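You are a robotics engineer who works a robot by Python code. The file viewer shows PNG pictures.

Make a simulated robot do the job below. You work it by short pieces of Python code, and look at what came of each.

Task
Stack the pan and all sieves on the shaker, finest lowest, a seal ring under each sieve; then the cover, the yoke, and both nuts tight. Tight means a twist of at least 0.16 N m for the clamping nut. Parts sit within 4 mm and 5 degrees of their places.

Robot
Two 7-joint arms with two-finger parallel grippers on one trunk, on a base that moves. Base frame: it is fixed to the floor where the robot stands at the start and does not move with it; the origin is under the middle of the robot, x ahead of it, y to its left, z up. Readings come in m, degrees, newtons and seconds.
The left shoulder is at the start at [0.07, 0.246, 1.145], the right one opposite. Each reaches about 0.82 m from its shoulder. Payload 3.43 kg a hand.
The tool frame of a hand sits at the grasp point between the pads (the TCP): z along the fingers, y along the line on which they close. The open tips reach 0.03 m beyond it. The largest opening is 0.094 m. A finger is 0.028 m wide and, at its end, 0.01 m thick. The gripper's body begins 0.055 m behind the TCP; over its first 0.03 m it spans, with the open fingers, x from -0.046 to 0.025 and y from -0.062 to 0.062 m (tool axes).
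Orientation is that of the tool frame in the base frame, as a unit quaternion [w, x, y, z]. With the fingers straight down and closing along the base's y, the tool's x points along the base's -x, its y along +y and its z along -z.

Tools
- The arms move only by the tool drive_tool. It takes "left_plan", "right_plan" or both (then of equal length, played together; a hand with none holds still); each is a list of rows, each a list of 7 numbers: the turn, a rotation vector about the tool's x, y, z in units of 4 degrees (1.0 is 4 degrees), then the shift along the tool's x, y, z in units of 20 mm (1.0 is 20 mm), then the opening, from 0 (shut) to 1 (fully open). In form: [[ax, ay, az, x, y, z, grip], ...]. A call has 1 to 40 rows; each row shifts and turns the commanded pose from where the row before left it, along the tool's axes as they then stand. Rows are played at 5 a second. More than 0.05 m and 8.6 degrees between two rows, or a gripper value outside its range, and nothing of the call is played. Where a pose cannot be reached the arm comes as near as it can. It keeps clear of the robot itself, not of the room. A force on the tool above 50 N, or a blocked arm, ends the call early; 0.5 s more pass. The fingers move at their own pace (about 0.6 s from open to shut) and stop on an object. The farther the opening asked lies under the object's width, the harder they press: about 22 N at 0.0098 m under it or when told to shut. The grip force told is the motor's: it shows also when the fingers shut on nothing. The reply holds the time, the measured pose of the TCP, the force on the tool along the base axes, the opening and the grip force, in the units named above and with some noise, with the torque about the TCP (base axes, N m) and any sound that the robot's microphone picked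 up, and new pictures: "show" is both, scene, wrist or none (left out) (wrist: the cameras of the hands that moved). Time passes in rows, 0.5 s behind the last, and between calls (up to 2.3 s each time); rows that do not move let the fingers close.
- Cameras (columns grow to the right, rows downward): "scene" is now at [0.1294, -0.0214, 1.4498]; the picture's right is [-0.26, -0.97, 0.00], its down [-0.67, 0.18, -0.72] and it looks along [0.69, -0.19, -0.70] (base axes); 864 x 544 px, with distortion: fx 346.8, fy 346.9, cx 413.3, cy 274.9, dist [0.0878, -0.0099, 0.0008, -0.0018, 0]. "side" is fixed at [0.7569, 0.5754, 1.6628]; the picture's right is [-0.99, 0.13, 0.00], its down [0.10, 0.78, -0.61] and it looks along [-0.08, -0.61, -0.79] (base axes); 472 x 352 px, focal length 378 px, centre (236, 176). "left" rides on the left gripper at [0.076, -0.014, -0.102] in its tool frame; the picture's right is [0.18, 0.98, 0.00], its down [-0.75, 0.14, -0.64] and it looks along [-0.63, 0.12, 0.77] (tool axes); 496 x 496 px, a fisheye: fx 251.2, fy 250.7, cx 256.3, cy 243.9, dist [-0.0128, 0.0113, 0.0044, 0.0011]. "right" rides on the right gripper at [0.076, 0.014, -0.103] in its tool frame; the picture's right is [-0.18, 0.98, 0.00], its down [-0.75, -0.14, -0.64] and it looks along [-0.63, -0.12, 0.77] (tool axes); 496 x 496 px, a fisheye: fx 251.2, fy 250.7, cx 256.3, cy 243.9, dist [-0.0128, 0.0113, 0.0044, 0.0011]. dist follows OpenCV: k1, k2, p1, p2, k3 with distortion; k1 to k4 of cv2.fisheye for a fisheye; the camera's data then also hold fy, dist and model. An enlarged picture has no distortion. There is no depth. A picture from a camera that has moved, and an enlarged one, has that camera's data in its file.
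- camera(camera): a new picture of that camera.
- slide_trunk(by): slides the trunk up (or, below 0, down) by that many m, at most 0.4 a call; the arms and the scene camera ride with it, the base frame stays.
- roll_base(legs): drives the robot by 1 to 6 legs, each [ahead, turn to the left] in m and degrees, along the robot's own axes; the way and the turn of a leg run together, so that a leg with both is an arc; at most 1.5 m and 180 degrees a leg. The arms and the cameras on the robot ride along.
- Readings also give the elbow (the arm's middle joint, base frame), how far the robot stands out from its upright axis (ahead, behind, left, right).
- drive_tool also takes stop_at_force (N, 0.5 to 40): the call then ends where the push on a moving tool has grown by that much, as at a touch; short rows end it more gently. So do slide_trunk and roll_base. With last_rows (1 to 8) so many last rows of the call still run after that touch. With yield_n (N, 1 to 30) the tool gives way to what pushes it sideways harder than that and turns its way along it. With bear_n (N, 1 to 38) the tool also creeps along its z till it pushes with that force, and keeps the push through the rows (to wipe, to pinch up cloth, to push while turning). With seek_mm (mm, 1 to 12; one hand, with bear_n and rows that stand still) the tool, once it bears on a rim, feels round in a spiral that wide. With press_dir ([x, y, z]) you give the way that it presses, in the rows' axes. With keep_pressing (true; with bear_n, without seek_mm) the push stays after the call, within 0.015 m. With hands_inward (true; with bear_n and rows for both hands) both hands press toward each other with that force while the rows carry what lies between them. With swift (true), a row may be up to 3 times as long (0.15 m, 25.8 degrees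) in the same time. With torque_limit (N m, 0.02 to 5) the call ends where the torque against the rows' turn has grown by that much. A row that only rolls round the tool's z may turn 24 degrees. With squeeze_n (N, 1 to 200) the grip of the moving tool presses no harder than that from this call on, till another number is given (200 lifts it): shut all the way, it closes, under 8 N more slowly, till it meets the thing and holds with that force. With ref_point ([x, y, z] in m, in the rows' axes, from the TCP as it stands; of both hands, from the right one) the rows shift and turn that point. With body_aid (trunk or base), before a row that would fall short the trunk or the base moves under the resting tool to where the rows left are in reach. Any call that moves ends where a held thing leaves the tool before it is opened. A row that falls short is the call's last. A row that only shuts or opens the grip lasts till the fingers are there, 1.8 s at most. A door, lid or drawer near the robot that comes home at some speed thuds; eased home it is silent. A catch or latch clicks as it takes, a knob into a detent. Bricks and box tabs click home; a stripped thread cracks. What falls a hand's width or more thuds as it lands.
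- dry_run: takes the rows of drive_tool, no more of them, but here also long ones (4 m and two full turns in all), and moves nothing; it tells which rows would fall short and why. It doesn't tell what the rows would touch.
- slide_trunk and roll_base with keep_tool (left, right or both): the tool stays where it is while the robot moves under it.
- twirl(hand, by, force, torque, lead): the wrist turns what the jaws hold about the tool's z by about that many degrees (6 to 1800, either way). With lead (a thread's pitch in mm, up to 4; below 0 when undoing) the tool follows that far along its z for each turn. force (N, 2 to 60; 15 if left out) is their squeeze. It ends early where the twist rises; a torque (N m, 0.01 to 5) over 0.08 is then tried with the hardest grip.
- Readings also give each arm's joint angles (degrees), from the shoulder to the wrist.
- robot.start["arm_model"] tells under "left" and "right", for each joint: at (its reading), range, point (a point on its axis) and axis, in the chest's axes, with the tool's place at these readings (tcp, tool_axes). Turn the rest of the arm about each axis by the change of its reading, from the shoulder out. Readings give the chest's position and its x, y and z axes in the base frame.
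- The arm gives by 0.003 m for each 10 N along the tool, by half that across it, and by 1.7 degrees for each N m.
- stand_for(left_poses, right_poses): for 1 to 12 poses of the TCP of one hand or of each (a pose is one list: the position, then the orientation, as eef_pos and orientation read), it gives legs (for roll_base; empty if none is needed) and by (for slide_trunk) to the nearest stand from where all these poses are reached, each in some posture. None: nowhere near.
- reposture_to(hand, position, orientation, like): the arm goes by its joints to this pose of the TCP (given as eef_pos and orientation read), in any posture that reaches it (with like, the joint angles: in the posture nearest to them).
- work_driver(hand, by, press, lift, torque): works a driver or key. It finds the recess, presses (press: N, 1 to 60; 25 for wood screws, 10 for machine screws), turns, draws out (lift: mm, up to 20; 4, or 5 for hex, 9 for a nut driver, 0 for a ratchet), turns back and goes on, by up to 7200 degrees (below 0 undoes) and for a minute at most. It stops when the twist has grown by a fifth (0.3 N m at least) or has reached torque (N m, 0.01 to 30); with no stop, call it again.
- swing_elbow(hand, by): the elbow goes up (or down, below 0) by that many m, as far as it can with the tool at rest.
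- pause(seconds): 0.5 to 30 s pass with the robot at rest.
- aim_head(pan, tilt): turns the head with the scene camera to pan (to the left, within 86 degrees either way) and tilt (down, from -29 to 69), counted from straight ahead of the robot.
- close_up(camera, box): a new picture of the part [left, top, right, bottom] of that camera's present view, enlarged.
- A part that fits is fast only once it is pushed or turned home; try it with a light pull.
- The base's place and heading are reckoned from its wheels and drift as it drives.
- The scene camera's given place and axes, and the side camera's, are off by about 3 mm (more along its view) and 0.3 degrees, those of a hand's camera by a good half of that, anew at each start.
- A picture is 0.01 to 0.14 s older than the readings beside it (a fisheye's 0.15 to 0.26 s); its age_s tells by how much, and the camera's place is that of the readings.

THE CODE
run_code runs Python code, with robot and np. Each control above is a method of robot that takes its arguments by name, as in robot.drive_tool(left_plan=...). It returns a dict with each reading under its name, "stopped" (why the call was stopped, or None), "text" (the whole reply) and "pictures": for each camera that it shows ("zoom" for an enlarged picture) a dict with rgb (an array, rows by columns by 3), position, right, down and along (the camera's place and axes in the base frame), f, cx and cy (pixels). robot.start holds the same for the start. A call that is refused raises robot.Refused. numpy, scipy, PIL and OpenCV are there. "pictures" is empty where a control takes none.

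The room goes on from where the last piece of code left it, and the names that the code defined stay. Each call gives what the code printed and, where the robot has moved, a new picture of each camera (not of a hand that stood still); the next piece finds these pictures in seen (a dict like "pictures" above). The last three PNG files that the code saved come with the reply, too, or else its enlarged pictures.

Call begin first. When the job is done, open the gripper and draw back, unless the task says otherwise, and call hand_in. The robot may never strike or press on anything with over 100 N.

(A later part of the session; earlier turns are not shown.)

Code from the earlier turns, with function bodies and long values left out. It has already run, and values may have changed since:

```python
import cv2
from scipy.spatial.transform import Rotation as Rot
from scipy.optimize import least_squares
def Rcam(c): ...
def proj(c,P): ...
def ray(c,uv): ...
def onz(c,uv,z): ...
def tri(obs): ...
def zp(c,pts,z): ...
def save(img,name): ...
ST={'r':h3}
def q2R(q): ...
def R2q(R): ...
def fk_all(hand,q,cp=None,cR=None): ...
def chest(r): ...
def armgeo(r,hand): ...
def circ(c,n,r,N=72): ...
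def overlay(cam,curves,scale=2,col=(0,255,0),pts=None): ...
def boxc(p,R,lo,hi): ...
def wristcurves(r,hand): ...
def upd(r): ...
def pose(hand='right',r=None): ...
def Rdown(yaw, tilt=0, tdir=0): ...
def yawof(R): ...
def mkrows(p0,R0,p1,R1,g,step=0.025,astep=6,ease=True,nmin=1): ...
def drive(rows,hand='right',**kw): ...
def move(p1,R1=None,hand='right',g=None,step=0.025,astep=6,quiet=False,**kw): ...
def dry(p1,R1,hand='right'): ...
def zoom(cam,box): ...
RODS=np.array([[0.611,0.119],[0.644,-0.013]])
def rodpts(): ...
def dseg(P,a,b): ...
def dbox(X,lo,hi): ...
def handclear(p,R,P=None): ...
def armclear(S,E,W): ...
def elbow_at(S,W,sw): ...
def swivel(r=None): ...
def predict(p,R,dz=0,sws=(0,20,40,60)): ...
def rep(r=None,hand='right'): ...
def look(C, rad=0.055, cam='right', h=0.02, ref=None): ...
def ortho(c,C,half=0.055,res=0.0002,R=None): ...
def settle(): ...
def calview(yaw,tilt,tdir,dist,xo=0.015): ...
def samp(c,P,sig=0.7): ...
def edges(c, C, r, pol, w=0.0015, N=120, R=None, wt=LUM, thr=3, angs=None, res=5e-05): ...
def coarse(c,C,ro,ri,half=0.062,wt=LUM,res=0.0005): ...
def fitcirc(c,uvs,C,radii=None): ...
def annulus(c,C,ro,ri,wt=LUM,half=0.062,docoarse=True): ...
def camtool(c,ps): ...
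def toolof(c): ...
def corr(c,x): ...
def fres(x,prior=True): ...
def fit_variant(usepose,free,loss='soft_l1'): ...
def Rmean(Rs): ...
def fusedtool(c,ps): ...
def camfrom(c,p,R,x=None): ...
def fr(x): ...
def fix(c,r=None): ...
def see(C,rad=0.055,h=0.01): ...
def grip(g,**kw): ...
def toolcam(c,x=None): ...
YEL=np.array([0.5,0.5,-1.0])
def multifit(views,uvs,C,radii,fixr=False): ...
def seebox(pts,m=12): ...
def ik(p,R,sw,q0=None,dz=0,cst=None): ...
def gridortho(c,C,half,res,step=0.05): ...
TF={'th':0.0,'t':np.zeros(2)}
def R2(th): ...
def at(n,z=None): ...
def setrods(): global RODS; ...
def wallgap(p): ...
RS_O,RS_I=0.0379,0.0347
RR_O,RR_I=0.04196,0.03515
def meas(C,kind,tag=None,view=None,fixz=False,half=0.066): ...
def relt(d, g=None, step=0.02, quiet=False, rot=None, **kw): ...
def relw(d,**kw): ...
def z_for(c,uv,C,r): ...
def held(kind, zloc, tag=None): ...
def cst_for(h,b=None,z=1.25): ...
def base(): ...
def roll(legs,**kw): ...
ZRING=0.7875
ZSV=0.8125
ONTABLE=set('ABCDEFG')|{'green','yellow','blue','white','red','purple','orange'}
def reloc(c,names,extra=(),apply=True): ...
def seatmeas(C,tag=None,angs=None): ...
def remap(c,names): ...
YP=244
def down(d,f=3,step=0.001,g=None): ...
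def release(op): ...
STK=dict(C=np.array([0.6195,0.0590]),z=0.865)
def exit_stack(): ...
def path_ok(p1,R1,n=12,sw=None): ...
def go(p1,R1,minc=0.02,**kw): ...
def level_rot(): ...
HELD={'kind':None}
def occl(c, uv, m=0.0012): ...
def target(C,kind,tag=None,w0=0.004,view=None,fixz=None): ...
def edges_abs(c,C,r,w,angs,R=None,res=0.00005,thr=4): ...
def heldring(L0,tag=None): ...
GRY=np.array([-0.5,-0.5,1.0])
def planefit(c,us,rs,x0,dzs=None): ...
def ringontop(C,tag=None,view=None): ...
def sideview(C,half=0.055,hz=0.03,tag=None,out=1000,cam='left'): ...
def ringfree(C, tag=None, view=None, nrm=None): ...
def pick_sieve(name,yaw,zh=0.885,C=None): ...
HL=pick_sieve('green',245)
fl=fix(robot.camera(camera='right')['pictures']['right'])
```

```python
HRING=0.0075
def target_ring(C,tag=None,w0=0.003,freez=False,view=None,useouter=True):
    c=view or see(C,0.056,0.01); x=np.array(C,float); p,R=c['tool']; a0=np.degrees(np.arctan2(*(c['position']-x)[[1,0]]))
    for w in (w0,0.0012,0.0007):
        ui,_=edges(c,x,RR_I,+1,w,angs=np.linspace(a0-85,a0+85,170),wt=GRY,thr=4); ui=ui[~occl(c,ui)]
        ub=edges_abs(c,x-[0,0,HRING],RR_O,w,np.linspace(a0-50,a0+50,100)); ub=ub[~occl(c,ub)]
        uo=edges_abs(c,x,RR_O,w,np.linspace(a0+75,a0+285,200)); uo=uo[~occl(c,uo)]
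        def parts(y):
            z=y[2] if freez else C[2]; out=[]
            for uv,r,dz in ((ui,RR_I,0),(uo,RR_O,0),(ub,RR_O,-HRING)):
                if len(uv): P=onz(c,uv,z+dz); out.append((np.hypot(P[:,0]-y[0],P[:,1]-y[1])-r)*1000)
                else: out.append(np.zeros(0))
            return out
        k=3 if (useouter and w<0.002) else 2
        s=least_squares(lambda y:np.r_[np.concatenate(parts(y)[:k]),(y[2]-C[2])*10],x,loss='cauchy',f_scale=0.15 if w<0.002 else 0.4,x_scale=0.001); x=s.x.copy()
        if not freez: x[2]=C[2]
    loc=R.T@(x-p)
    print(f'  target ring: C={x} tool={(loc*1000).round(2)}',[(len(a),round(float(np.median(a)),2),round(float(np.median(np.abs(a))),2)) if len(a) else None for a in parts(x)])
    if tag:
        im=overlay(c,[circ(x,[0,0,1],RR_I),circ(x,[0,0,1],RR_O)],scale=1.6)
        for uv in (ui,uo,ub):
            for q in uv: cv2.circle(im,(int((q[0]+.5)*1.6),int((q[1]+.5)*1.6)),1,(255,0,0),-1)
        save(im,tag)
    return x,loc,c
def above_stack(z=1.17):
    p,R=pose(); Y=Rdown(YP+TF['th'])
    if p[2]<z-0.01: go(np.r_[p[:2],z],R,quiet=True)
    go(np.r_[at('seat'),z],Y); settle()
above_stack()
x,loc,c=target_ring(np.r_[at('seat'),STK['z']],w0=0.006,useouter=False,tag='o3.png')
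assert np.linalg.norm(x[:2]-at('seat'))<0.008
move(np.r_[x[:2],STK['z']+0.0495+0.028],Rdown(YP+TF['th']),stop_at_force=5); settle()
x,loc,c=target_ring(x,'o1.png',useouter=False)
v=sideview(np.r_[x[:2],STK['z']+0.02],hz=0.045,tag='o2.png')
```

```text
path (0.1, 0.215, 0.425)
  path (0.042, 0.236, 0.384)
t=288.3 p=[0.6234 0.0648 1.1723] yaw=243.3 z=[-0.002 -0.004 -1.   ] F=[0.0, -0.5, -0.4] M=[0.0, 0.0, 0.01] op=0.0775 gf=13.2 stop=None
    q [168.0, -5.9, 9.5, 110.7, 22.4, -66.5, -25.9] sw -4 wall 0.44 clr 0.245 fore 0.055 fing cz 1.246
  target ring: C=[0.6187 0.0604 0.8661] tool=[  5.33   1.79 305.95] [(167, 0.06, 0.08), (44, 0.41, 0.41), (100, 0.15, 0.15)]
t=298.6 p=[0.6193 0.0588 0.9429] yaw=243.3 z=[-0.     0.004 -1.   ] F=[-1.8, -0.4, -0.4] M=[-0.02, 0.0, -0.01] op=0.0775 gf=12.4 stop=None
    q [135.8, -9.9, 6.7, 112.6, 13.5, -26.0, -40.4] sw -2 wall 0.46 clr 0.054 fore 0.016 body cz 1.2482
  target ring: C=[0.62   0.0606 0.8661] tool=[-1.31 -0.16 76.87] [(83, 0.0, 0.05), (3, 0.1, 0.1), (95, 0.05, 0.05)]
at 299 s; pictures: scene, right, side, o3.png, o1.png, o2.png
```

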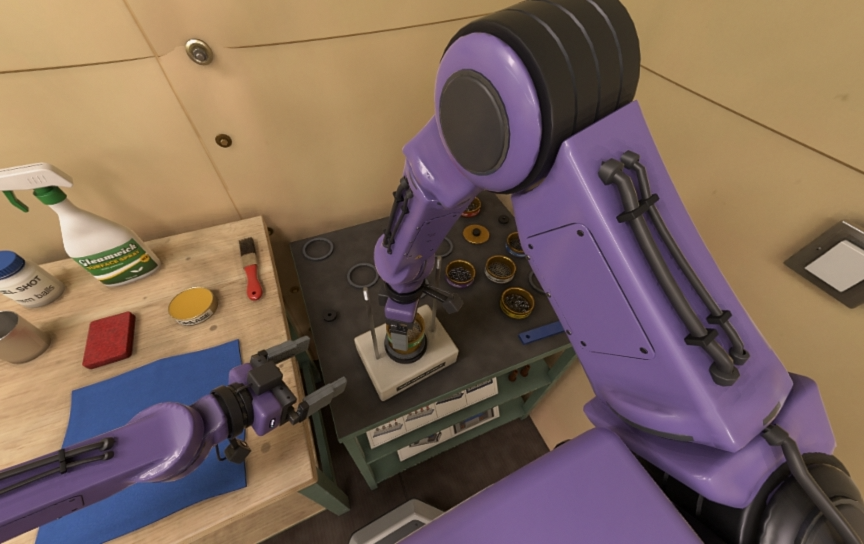

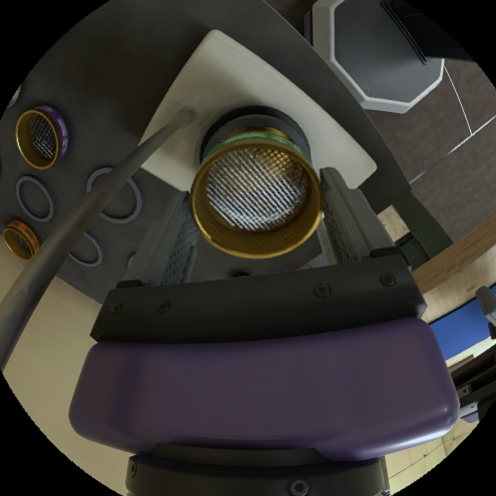

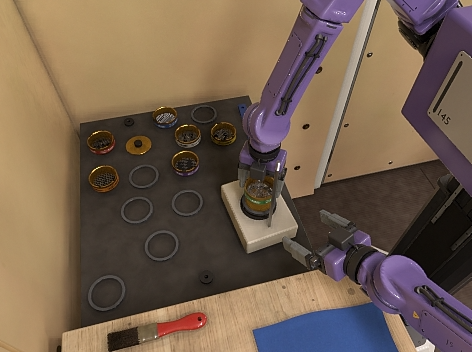

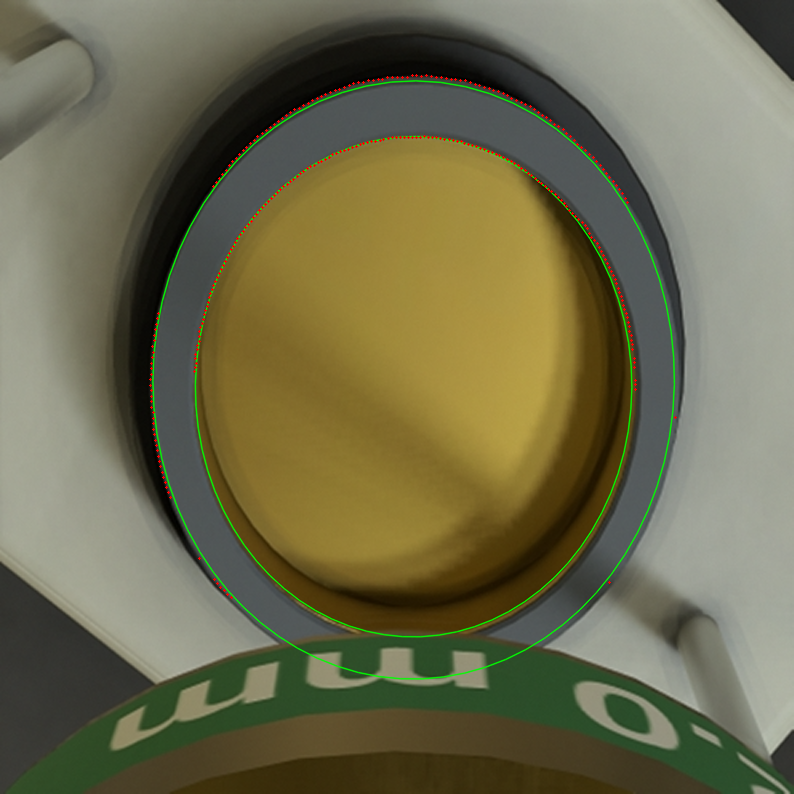

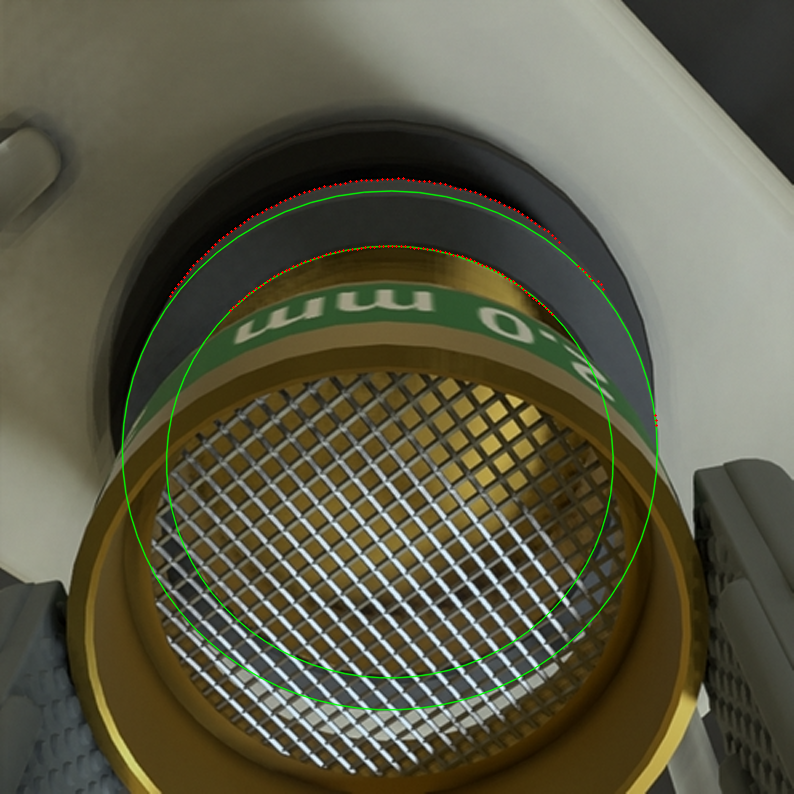

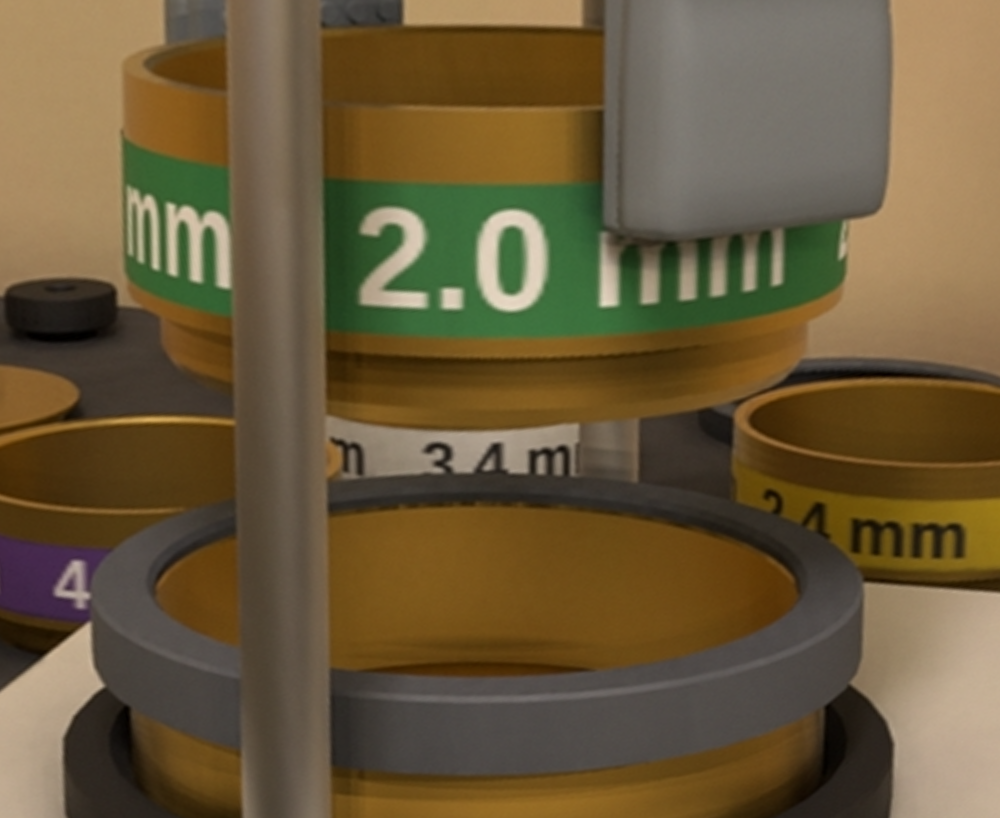

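```python
e=loc-HL
relt([e[0],e[1],e[2]-0.032-0.011],stop_at_force=4,quiet=True); settle()
x,loc,c=target_ring(x); e=loc-HL; print('err',e*1000)
relt([e[0],e[1],e[2]-0.032-0.004],stop_at_force=4,quiet=True); settle()
x,loc,c=target_ring(x,w0=0.002); e=loc-HL; print('err',e*1000)
v=sideview(np.r_[x[:2],STK['z']+0.012],hz=0.04,tag='o1.png')
```

```text
target ring: C=[0.6204 0.0606 0.8661] tool=[ 0.37  0.2  62.98] [(60, -0.0, 0.05), (10, 0.11, 0.11), (97, 0.0, 0.05)]
err [ 0.2905  0.1968 43.53  ]
  target ring: C=[0.6202 0.0598 0.8661] tool=[-0.33  0.17 55.63] [None, (2, 0.17, 0.17), (97, 0.01, 0.03)]
err [-0.4018  0.1635 36.1818]
at 302 s; pictures: scene, right, side, o1.png
```

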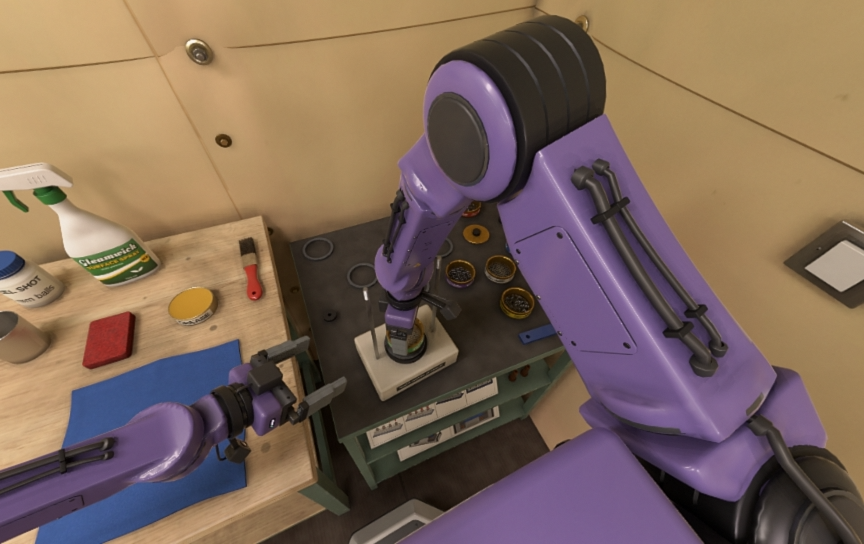

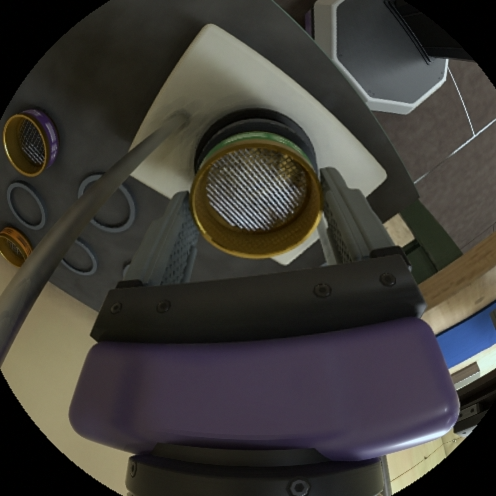

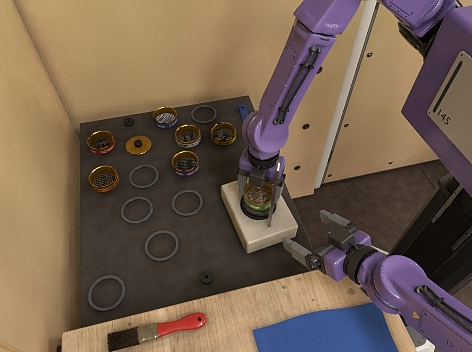

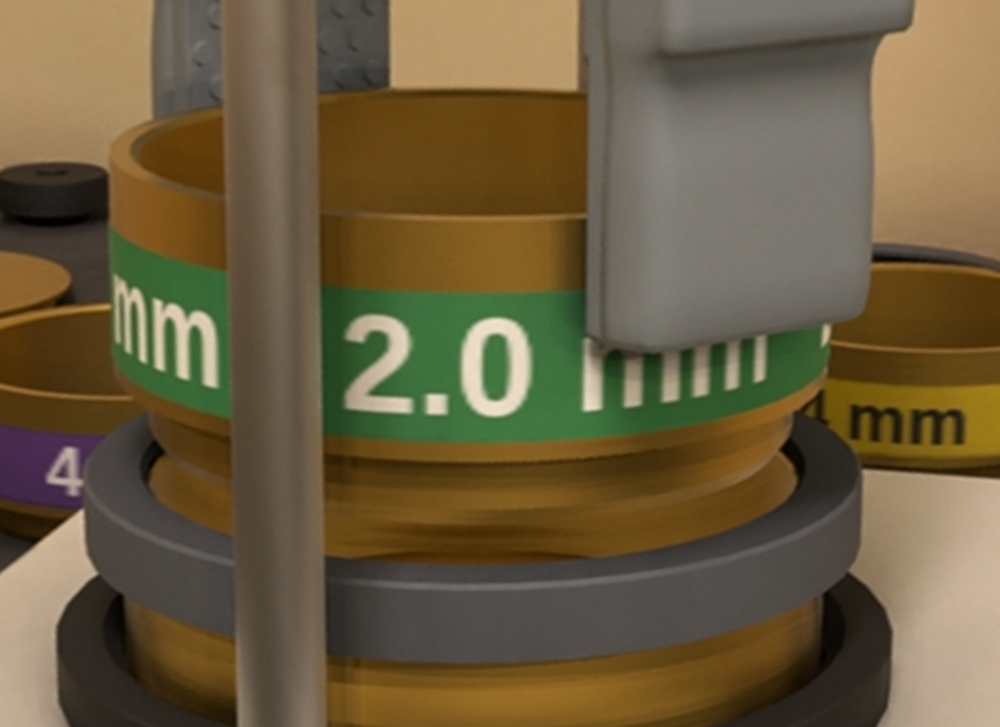

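```python
down(0.017,f=4,step=0.0007); settle(); rep()
print('depth vs expected mm',(pose()[0][2]-(STK['z']+0.024+HL[2]))*1000)
v=sideview(np.r_[x[:2],STK['z']+0.008],hz=0.04,tag='o1.png')
```

```text
t=305.5 p=[0.6199 0.061  0.9145] yaw=243.3 z=[-0.002  0.003 -1.   ] F=[0.1, 0.0, -1.0] M=[-0.06, -0.01, 0.0] op=0.0775 gf=12.9 stop=stopped in row 13 (right hand): the force on the tool changed by as much as was asked; the commanded pose now lies on the row's line, as far along as the tool got
    q [130.6, -10.5, 6.2, 110.3, 12.5, -22.7, -40.9] sw -2 wall 0.47 clr 0.035 fore 0.012 wrist cz 1.2481
    TEXT: ["stopped in row 13 (right hand): the force on the tool changed by as much as was asked; the commanded pose now lies on the row's line, as far along as the tool got"]
t=306.1 p=[0.6203 0.0607 0.9154] yaw=243.3 z=[ 0.001  0.003 -1.   ] F=[-0.1, -2.4, -1.3] M=[-0.06, 0.01, 0.0] op=0.0775 gf=12.8 stop=None
    q [130.7, -10.7, 6.2, 110.2, 12.6, -23.0, -40.7] sw -3 wall 0.47 clr 0.036 fore 0.012 wrist cz 1.2482
depth vs expected mm 5.816786734906598
at 306 s; pictures: scene, right, side, o1.png
```

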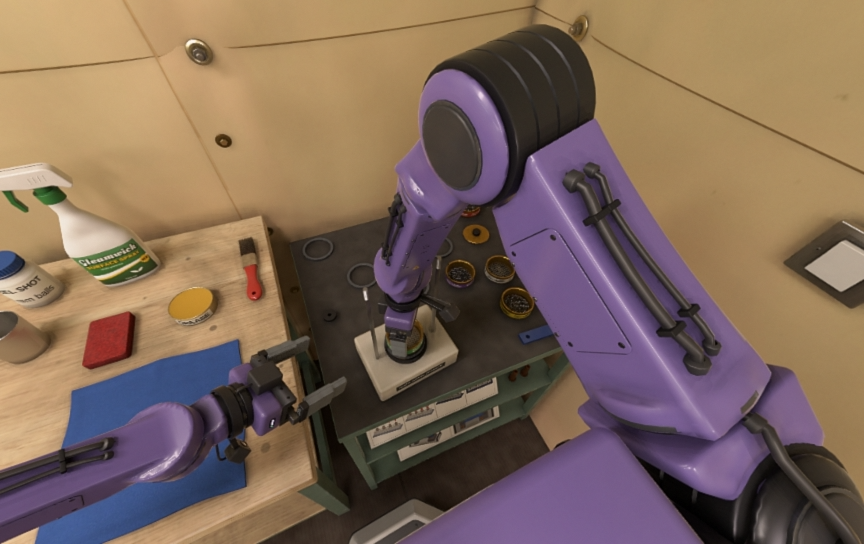

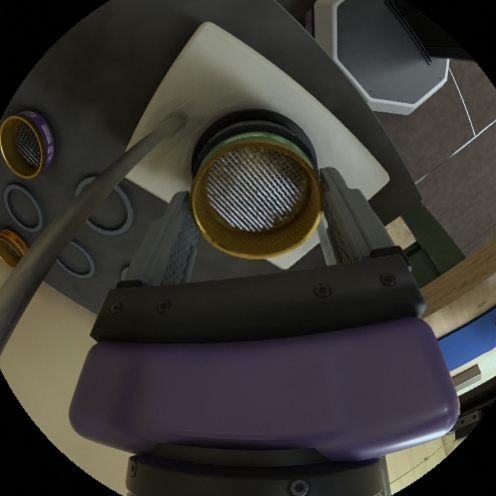

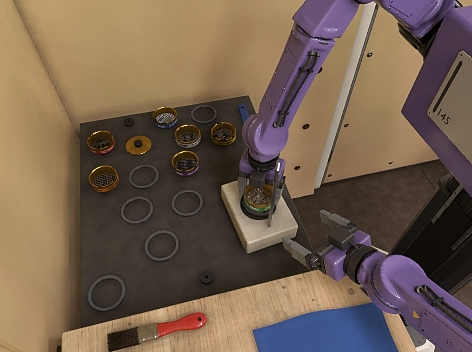

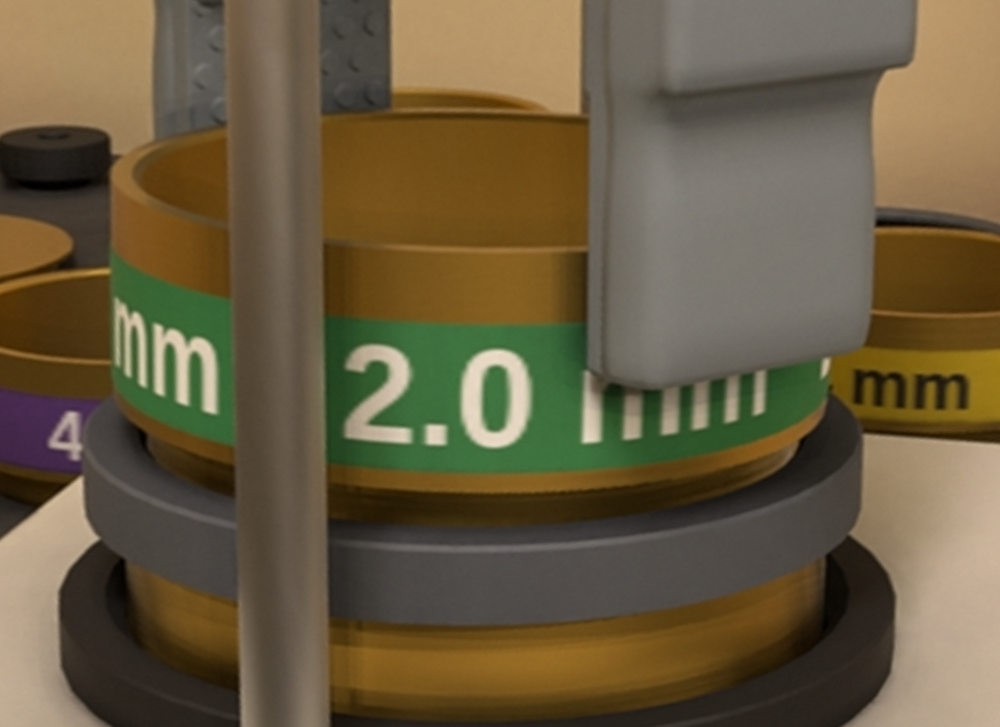

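```python
r=upd(robot.pause(seconds=2)); rep()
x2,loc,c=target_ring(x,w0=0.002); print('err',(loc-HL)*1000)
relt([0.0008,-0.0001,-0.0003]); 
down(0.009,f=4,step=0.0005); r=upd(robot.pause(seconds=1.5)); rep()
print('depth vs expected mm',(pose()[0][2]-(STK['z']+0.024+HL[2]))*1000)
x2,loc,c=target_ring(x,w0=0.002); print('err',(loc-HL)*1000)
v=sideview(np.r_[x[:2],STK['z']+0.008],hz=0.04,tag='o1.png')
```

```text
t=308.1 p=[0.6204 0.061  0.9155] yaw=243.3 z=[ 0.001  0.003 -1.   ] F=[-1.0, -2.0, -1.5] M=[-0.12, -0.01, -0.05] op=0.0775 gf=12.5 stop=None
    q [130.7, -10.7, 6.2, 110.1, 12.6, -23.0, -40.7] sw -3 wall 0.47 clr 0.036 fore 0.013 wrist cz 1.2482
  target ring: C=[0.6159 0.0541 0.8661] tool=[ 8.52  1.02 49.34] [(25, 0.01, 0.01), (24, 0.06, 0.1), (66, 0.01, 0.34)]
err [ 8.4446  1.0082 29.8881]
t=308.6 p=[0.6205 0.0604 0.9152] yaw=243.3 z=[ 0.002  0.004 -1.   ] F=[-0.3, -0.3, -0.3] M=[0.0, -0.01, 0.01] op=0.0775 gf=13.2 stop=None
    q [130.6, -10.4, 6.2, 110.2, 12.5, -22.7, -40.9] sw -2 wall 0.47 clr 0.035 fore 0.012 wrist cz 1.2482
t=312.4 p=[0.62   0.0606 0.9111] yaw=243.3 z=[ 0.002  0.004 -1.   ] F=[0.9, -0.8, -0.1] M=[-0.05, 0.01, -0.01] op=0.0775 gf=12.2 stop=stopped in row 16 (right hand): the force on the tool changed by as much as was asked; the commanded pose now lies on the row's line, as far along as the tool got
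    q [129.8, -10.5, 6.1, 109.9, 12.2, -22.2, -41.0] sw -2 wall 0.47 clr 0.032 fore 0.012 wrist cz 1.2481
    TEXT: ["stopped in row 16 (right hand): the force on the tool changed by as much as was asked; the commanded pose now lies on the row's line, as far along as the tool got"]
t=313.9 p=[0.6185 0.0603 0.9108] yaw=243.3 z=[ 0.002  0.004 -1.   ] F=[0.0, -0.1, 0.5] M=[-0.05, -0.01, -0.01] op=0.0775 gf=13.4 stop=None
    q [129.8, -10.4, 6.1, 110.1, 12.2, -22.0, -41.1] sw -2 wall 0.47 clr 0.032 fore 0.012 wrist cz 1.2482
depth vs expected mm 1.2167867349066608
  target ring: C=[0.6148 0.054  0.8661] tool=[ 7.8   1.13 44.2 ] [(2, -0.09, 0.09), (19, -0.01, 0.05), (74, -0.03, 0.23)]
err [ 7.7242  1.1181 24.7485]
at 314 s; pictures: scene, right, side, o1.png
```

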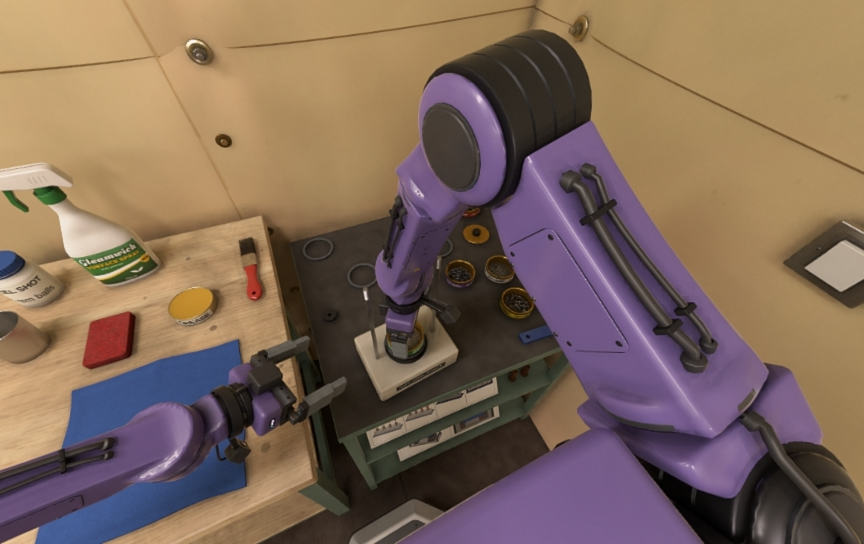

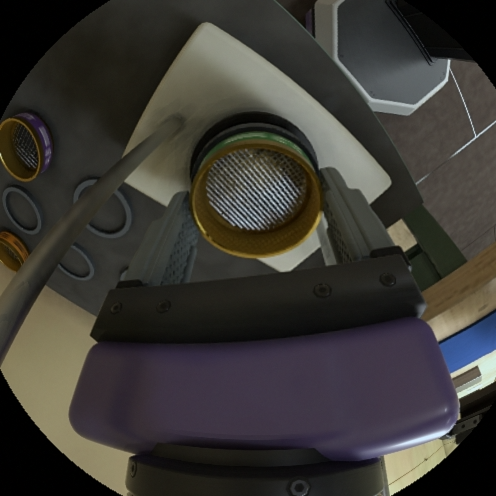

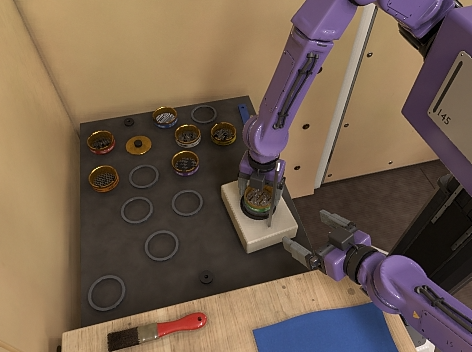

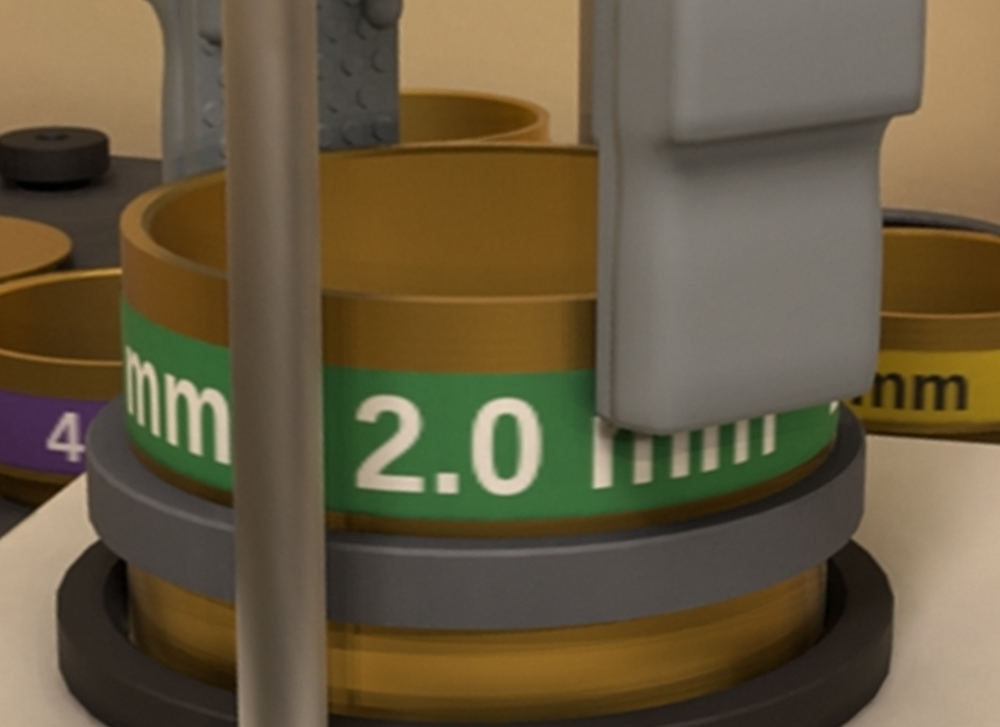

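```python
def rimfree(C,tag=None,view=None):
    c=view or see(C,0.052,0.0); x=np.array(C,float); p,R=c['tool']; ln=np.zeros(2); k=HELD['kind']; HELD['kind']=None
    for w in (0.004,0.0012,0.0006):
        Rr=Rot.from_rotvec(np.radians([-ln[1],ln[0],0])).as_matrix()
        uo,_=edges(c,x,RS_O,-1,w,N=240,wt=YEL,R=Rr); uo=uo[~occl(c,uo)]
        if w>0.003: x,e=multifit([c],[[uo]],x,[RS_O],fixr=True)
        else: x,ln,e=planefit(c,[uo],[RS_O],x)
    HELD['kind']=k
    loc=R.T@(x-p); print(f'  rim: {x} lean {ln.round(2)} e={e:.3f} n={len(uo)} tool={(loc*1000).round(2)}')
    if tag: save(overlay(c,[circ(x,np.r_[np.radians(ln),1],RS_O)],scale=1.6),tag)
    return x,loc,ln,c
LOG=[('pan',0.865),('ring1',0.8661)]
def finish_sieve(name,tagv='o1.png'):
    release(0.090); HELD['kind']=None
    p,R=pose(); xs,loc,ln,c=rimfree(p+R@HL)
    relt([0,0,-0.035],step=0.008,quiet=True); settle()
    xs,loc,ln,c=rimfree(xs)
    print('  rise over ring mm',(xs[2]-STK['z'])*1000); LOG.append((name,xs[2])); STK['z']=xs[2]; STK['C']=xs[:2]
    if tagv: sideview(np.r_[xs[:2],xs[2]-0.02],hz=0.04,tag=tagv)
finish_sieve('green')
def sync_seat():
    TF['t']=TF['t']+(STK['C']-at('seat')); setrods()
sync_seat(); exit_stack()
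print(predict(at('G',0.81),Rdown(244),sws=(-10,0,10,20)), wallgap(at('G')))
```

```text
t=315.0 p=[0.6187 0.0604 0.9107] yaw=243.3 z=[ 0.002  0.004 -1.   ] F=[0.1, -0.3, -0.5] M=[-0.01, 0.0, 0.0] op=0.0904 gf=0.0 stop=None
    q [129.8, -10.4, 6.1, 110.0, 12.2, -22.0, -41.0] sw -2 wall 0.47 clr 0.032 fore 0.012 wrist cz 1.2482
  rim: [0.6193 0.0605 0.8909] lean [-0.19  0.25] e=0.048 n=222 tool=[ 0.07  0.09 19.4 ]
  rim: [0.6189 0.0605 0.8923] lean [0.02 0.16] e=0.049 n=240 tool=[ 0.82 -0.12 52.99]
  rise over ring mm 26.179232587466462
t=326.4 p=[0.6215 0.0599 1.1571] yaw=242.8 z=[-0.     0.004 -1.   ] F=[0.0, 0.5, 0.1] M=[0.0, -0.02, -0.01] op=0.0904 gf=0.0 stop=None
    q [167.3, -5.3, 9.2, 113.2, 21.0, -62.6, -27.2] sw -3 wall 0.44 clr 0.233 fore 0.044 fing cz 1.2478
['reach 0.592', (np.float64(0.296), 'body'), (-10, (np.float64(0.183), 'elbow')), (0, (np.float64(0.2), 'elbow')), (10, (np.float64(0.215), 'elbow')), (20, (np.float64(0.229), 'elbow'))] 0.07248956
at 326 s; pictures: scene, right, side, o1.png
```

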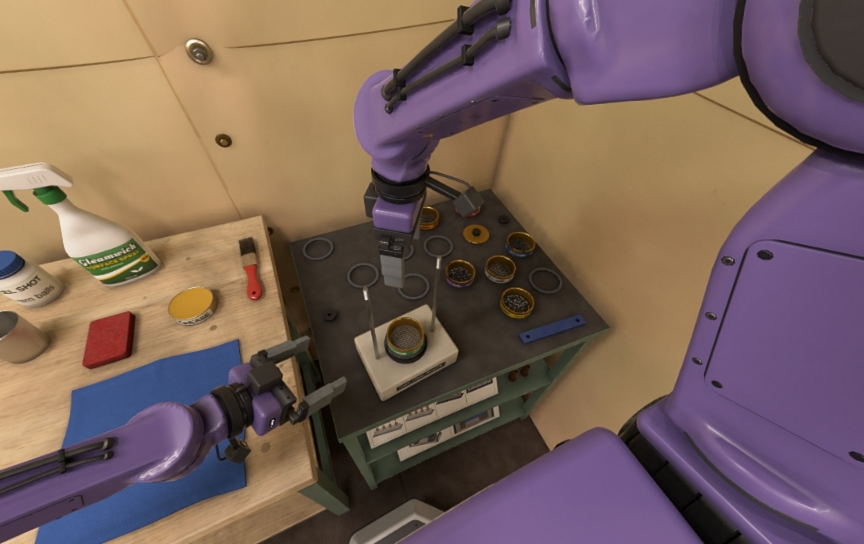

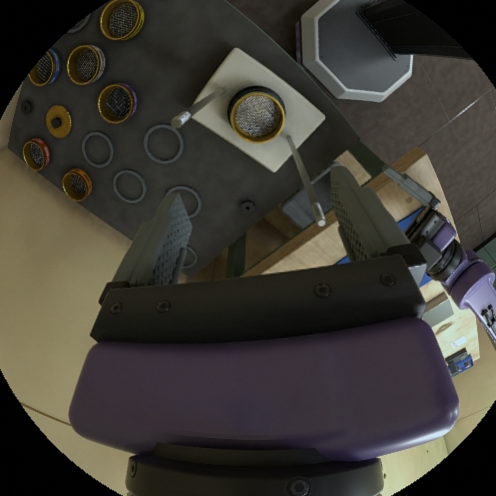

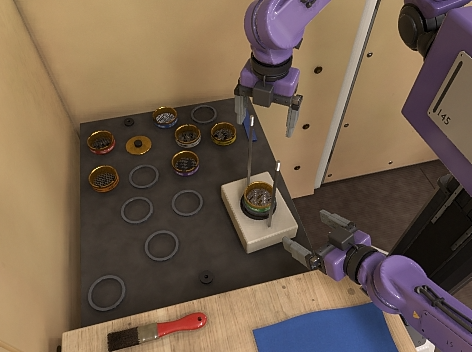

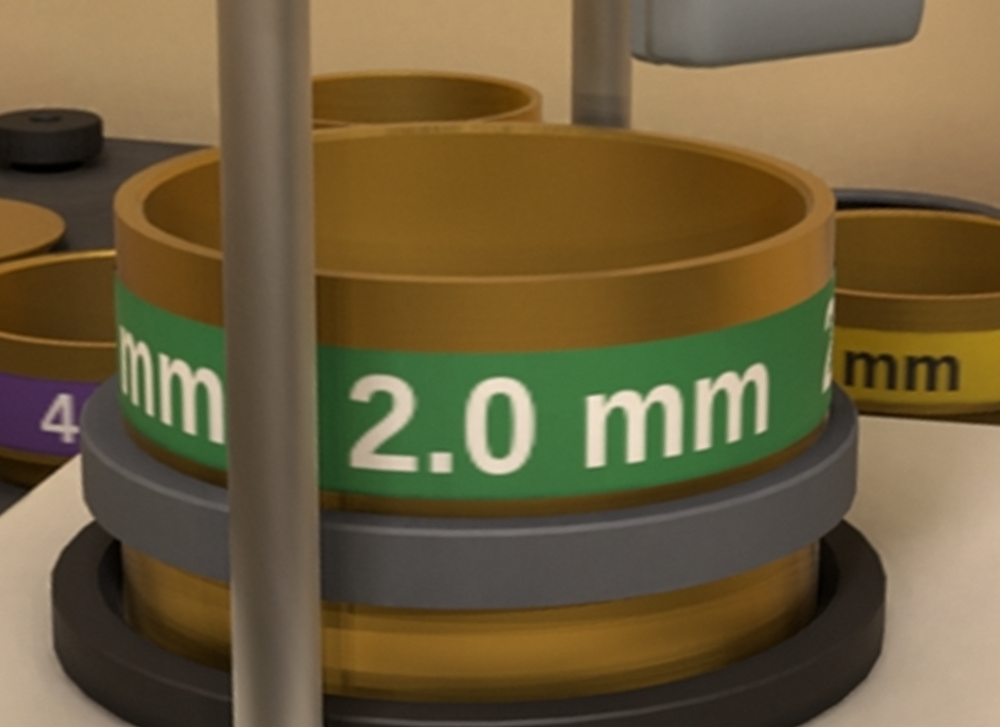

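```python
STK['z']=0.8913
go([0.66,-0.16,1.157],Rdown(200),g=1.0); settle()
w1=fix(robot.camera(camera='right')['pictures']['right'])
go([0.72,-0.26,0.96],Rdown(130)); settle()
w2=fix(robot.camera(camera='right')['pictures']['right'])
w3=robot.camera(camera='scene')['pictures']['scene']
def wallortho(c,off=0.0):
    a=np.radians(TF['th'])+np.arctan(0.155); d=np.array([np.cos(a),np.sin(a),0]); n=np.array([-d[1],d[0],0])
    C=np.r_[at((0.7,-0.535+0.155*0.7)),0.95]+n*off
    return ortho(c,C,0.45,0.0018,R=np.c_[[0,0,1],d,n])
save(np.hstack([wallortho(c) for c in (w1,w2,w3)]),'o1.png')
```

```text
path (0.027, 0.226, 0.331)
t=329.1 p=[ 0.6593 -0.1594  1.1547] yaw=200.1 z=[-0.004 -0.003 -1.   ] F=[-0.5, 0.0, 0.0] M=[-0.01, 0.02, 0.0] op=0.094 gf=0.0 stop=None
    q [163.6, 3.0, -22.9, 109.3, 21.8, -64.1, -17.0] sw -4 wall 0.38 clr 0.258 fore 0.093 fing cz 1.2478
  path (0.093, 0.195, 0.255)
t=333.0 p=[ 0.7184 -0.2615  0.9637] yaw=129.8 z=[ 0.004  0.    -1.   ] F=[0.0, -0.2, -0.1] M=[0.01, 0.0, -0.06] op=0.094 gf=0.0 stop=None
    q [125.3, 14.1, -30.5, 87.6, 39.1, -48.1, 24.2] sw -18 wall 0.33 clr 0.196 fore 0.154 cam cz 1.2478
at 334 s; pictures: scene, right, side, o1.png
```

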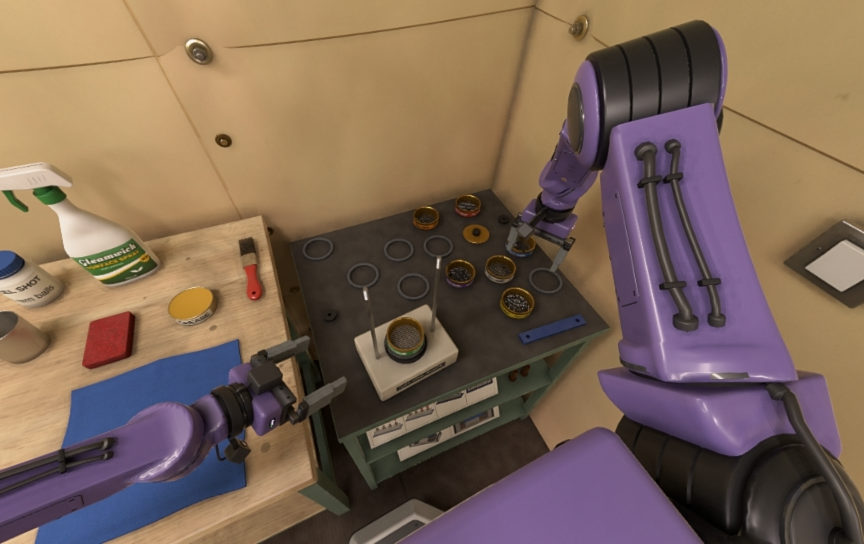

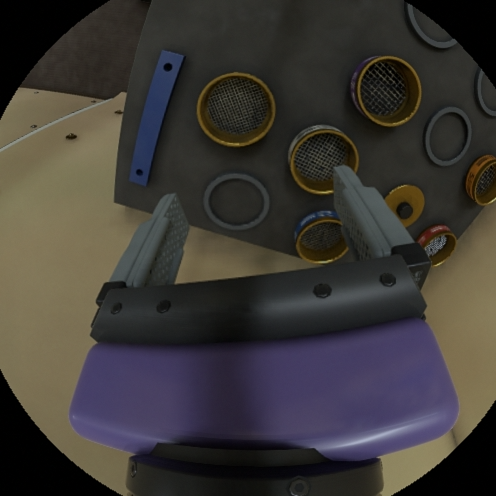

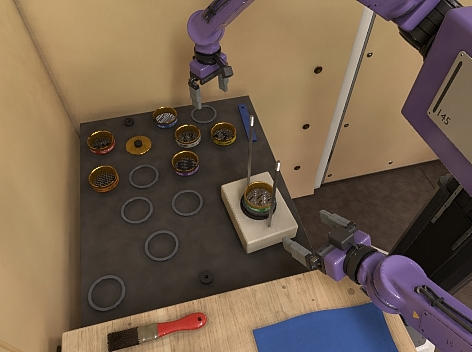

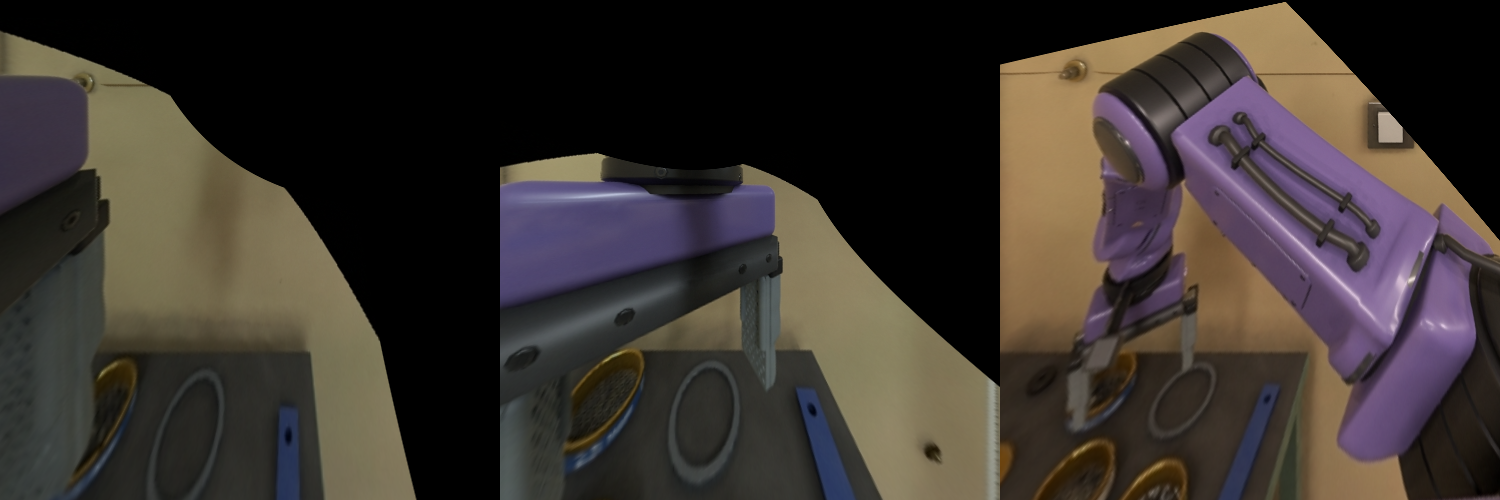

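```python
def pick_ring(name,yaw,zh=0.87,C=None):
    C=at(name,ZRING) if C is None else C
    go(np.r_[C[:2],zh],Rdown(yaw),g=1.0); settle()
    x,loc,c=meas(C,'ring'); assert abs(x[2]-ZRING)<0.005
    r=relt([loc[0],loc[1],loc[2]-0.040],stop_at_force=4,quiet=True); assert not r['stopped']; settle()
    x,loc,c=meas(x,'ring'); assert np.hypot(*loc[:2])<0.005
    r=relt([loc[0],loc[1],loc[2]-0.034],quiet=True); settle()
    x,loc,c=meas(x,'ring'); assert np.hypot(*loc[:2])<0.0022
    r=down(0.014,f=2.5); settle()
    x,loc,c=meas(x,'ring'); assert loc[2]<0.026
    relt([loc[0]*0.5,loc[1]*0.5,-0.0007],quiet=True)
    grip(0.0,squeeze_n=11); settle(); rep(); assert 0.082<ST['r']['right_opening']<0.088
    relt([0,0,-0.02],step=0.006,quiet=True); settle()
    HL,nrm,c=held('ring',0.0245,'o1.png'); HELD.update(kind='ring',loc=HL); ONTABLE.discard(name)
    return HL
HL=pick_ring('G',105)
```

```text
path (0.153, 0.171, 0.235)
t=335.7 p=[ 0.7334 -0.3505  0.8688] yaw=104.7 z=[-0.008  0.003 -1.   ] F=[-0.2, -0.1, 0.7] M=[0.02, -0.01, 0.01] op=0.094 gf=0.0 stop=None
    q [101.8, 27.4, -28.9, 60.0, 47.0, -54.6, 44.7] sw -24 wall 0.27 clr 0.181 elbow 0.248 cam cz 1.2456
  meas ring: C=[ 0.7408 -0.3524  0.7865] (at given z [ 0.7407 -0.352 ], r 41.80 34.88) e=0.050/0.078 n=240 tool=[-3.08  6.76 81.62]
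  meas ring: C=[ 0.7409 -0.3528  0.7858] (at given z [ 0.7409 -0.3524], r 41.79 34.88) e=0.089/0.090 n=240 tool=[-0.88  0.91 39.24]
  meas ring: C=[ 0.741  -0.3535  0.785 ] (at given z [ 0.741  -0.3531], r 41.77 34.86) e=0.072/0.088 n=240 tool=[-0.95  0.36 34.15]
t=343.6 p=[ 0.7414 -0.3527  0.8097] yaw=104.8 z=[-0.006  0.002 -1.   ] F=[-0.7, 0.5, 0.1] M=[0.03, 0.02, -0.01] op=0.0939 gf=0.1 stop=stopped in row 13 (right hand): the force on the tool changed by as much as was asked; the commanded pose now lies on the row's line, as far along as the tool got
    q [87.7, 29.9, -22.8, 45.6, 48.2, -55.7, 47.9] sw -26 wall 0.26 clr 0.153 elbow 0.253 cam cz 1.2456
    TEXT: ["stopped in row 13 (right hand): the force on the tool changed by as much as was asked; the commanded pose now lies on the row's line, as far along as the tool got"]
  meas ring: C=[ 0.7413 -0.3525  0.7853] (at given z [ 0.7413 -0.3527], r 42.13 35.16) e=0.088/0.103 n=239 tool=[-0.28  0.26 24.66]
t=346.1 p=[ 0.741  -0.3539  0.8107] yaw=104.8 z=[-0.009  0.002 -1.   ] F=[-0.2, 0.0, -0.8] M=[0.01, -0.03, 0.01] op=0.0849 gf=10.4 stop=None
    q [87.8, 29.9, -22.9, 45.8, 48.2, -55.8, 48.0] sw -27 wall 0.26 clr 0.153 elbow 0.254 cam cz 1.2456
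  held ring: level fit [-0.2  -0.12 24.64] e=0.127 n=221; free fit [-0.03 -0.27 25.04] lean x,y [ 1.26 -0.46] e=0.116
at 348 s; pictures: scene, right, side, o1.png
```

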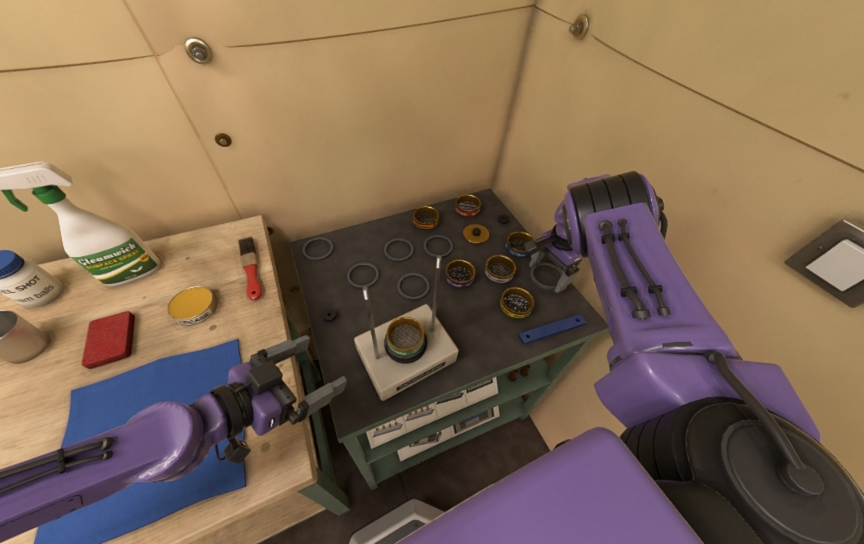

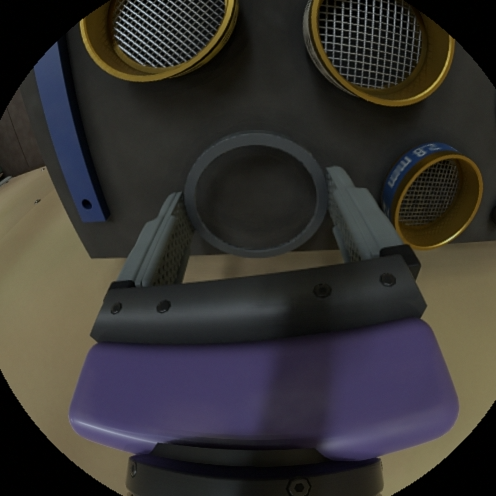

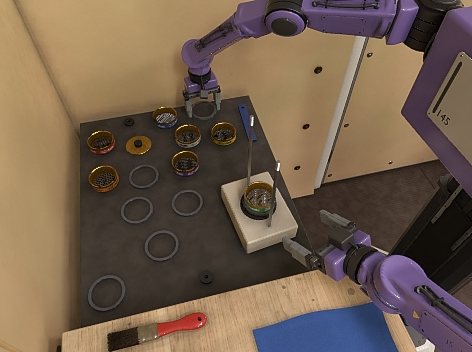

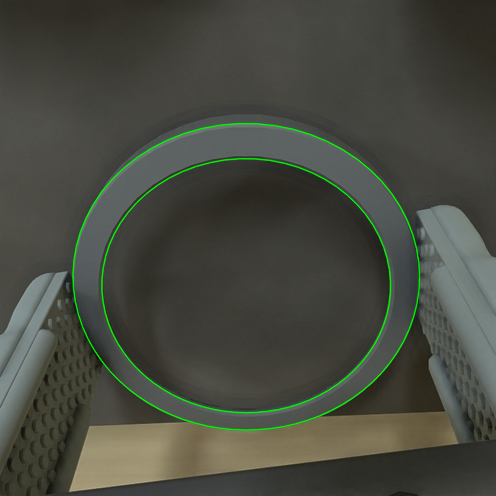

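```python
go([0.73,-0.32,0.93],Rdown(110),quiet=True)
go([0.70,-0.18,1.10],Rdown(200))
def ring_approach(side=True):
    above_stack(1.16)
    x,loc,c=target(np.r_[at('seat'),STK['z']],'sieve',w0=0.006,fixz=True)
    x=onz(c,proj(c,x),STK['z'])[0]; assert np.linalg.norm(x[:2]-at('seat'))<0.008
    r=move(np.r_[x[:2],STK['z']+0.031+0.030],Rdown(YP+TF['th']),stop_at_force=5); assert not r['stopped']; settle()
    x,loc,c=target(np.r_[x[:2],STK['z']],'sieve')
    p,R=pose(); xr,HL,ln,_=ringfree(p+R@HELD['loc']); HELD['loc']=HL; e=loc-HL
    relt([e[0],e[1],e[2]-0.0075-0.011],stop_at_force=4,quiet=True); settle()
    x,loc,c=target(x,'sieve',w0=0.003); e=loc-HL; print('err',e*1000)
    relt([e[0],e[1],e[2]-0.0075-0.005],stop_at_force=4,quiet=True); settle()
    x,loc,c=target(x,'sieve','o1.png',w0=0.0025); e=loc-HL; print('err',e*1000)
    if side: sideview(np.r_[x[:2],STK['z']],hz=0.03,tag='o2.png')
    return x,e
x,e=ring_approach()
```

```text
path (0.217, 0.141, 0.243)
  path (0.12, 0.192, 0.261)
t=354.3 p=[ 0.7016 -0.1784  1.0994] yaw=200.0 z=[-0.009 -0.004 -1.   ] F=[0.4, -0.3, 0.7] M=[-0.02, 0.04, 0.0] op=0.0849 gf=10.8 stop=None
    q [151.3, 9.6, -21.5, 99.7, 18.5, -59.3, -18.2] sw -3 wall 0.35 clr 0.223 fore 0.119 fing cz 1.2452
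  path (0.119, 0.218, 0.31)
  path (0.03, 0.227, 0.314)
t=358.9 p=[0.6194 0.0634 1.1614] yaw=242.9 z=[ 0.006  0.001 -1.   ] F=[-0.3, -0.9, -0.4] M=[-0.03, 0.02, 0.02] op=0.0849 gf=11.0 stop=None
    q [168.2, -4.0, 10.7, 113.3, 19.0, -63.3, -24.6] sw -1 wall 0.43 clr 0.237 fore 0.045 fing cz 1.2453
  target sieve: C=[0.6192 0.0598 0.897 ] e=0.046 n=165 in=165 tool=[  4.39  -0.35 263.62]
t=368.5 p=[0.6203 0.0592 0.9501] yaw=243.6 z=[ 0.  0. -1.] F=[-0.4, -0.8, -0.2] M=[-0.02, 0.01, 0.02] op=0.0849 gf=10.9 stop=None
    q [137.1, -8.3, 7.6, 113.0, 9.3, -27.3, -36.5] sw -1 wall 0.46 clr 0.056 fore 0.02 box cz 1.2457
  target sieve: C=[0.6179 0.0583 0.8943] e=0.105 n=166 in=130 tool=[ 1.87  1.41 55.67]
  ring: [0.6202 0.0595 0.9254] lean [-0.14 -0.47] e=0.068 n=108,74 tool=[-0.24 -0.03 24.59]
  target sieve: C=[0.6193 0.0592 0.8914] e=0.050 n=116 in=116 tool=[-2.21 -0.49 47.21]
err [-1.9688 -0.453  22.6164]
  target sieve: C=[0.6185 0.0601 0.8917] e=0.049 n=77 in=77 tool=[ 1.32 -1.05 36.72]
err [ 1.557  -1.0124 12.1263]
at 372 s; pictures: scene, right, side, o1.png, o2.png
```

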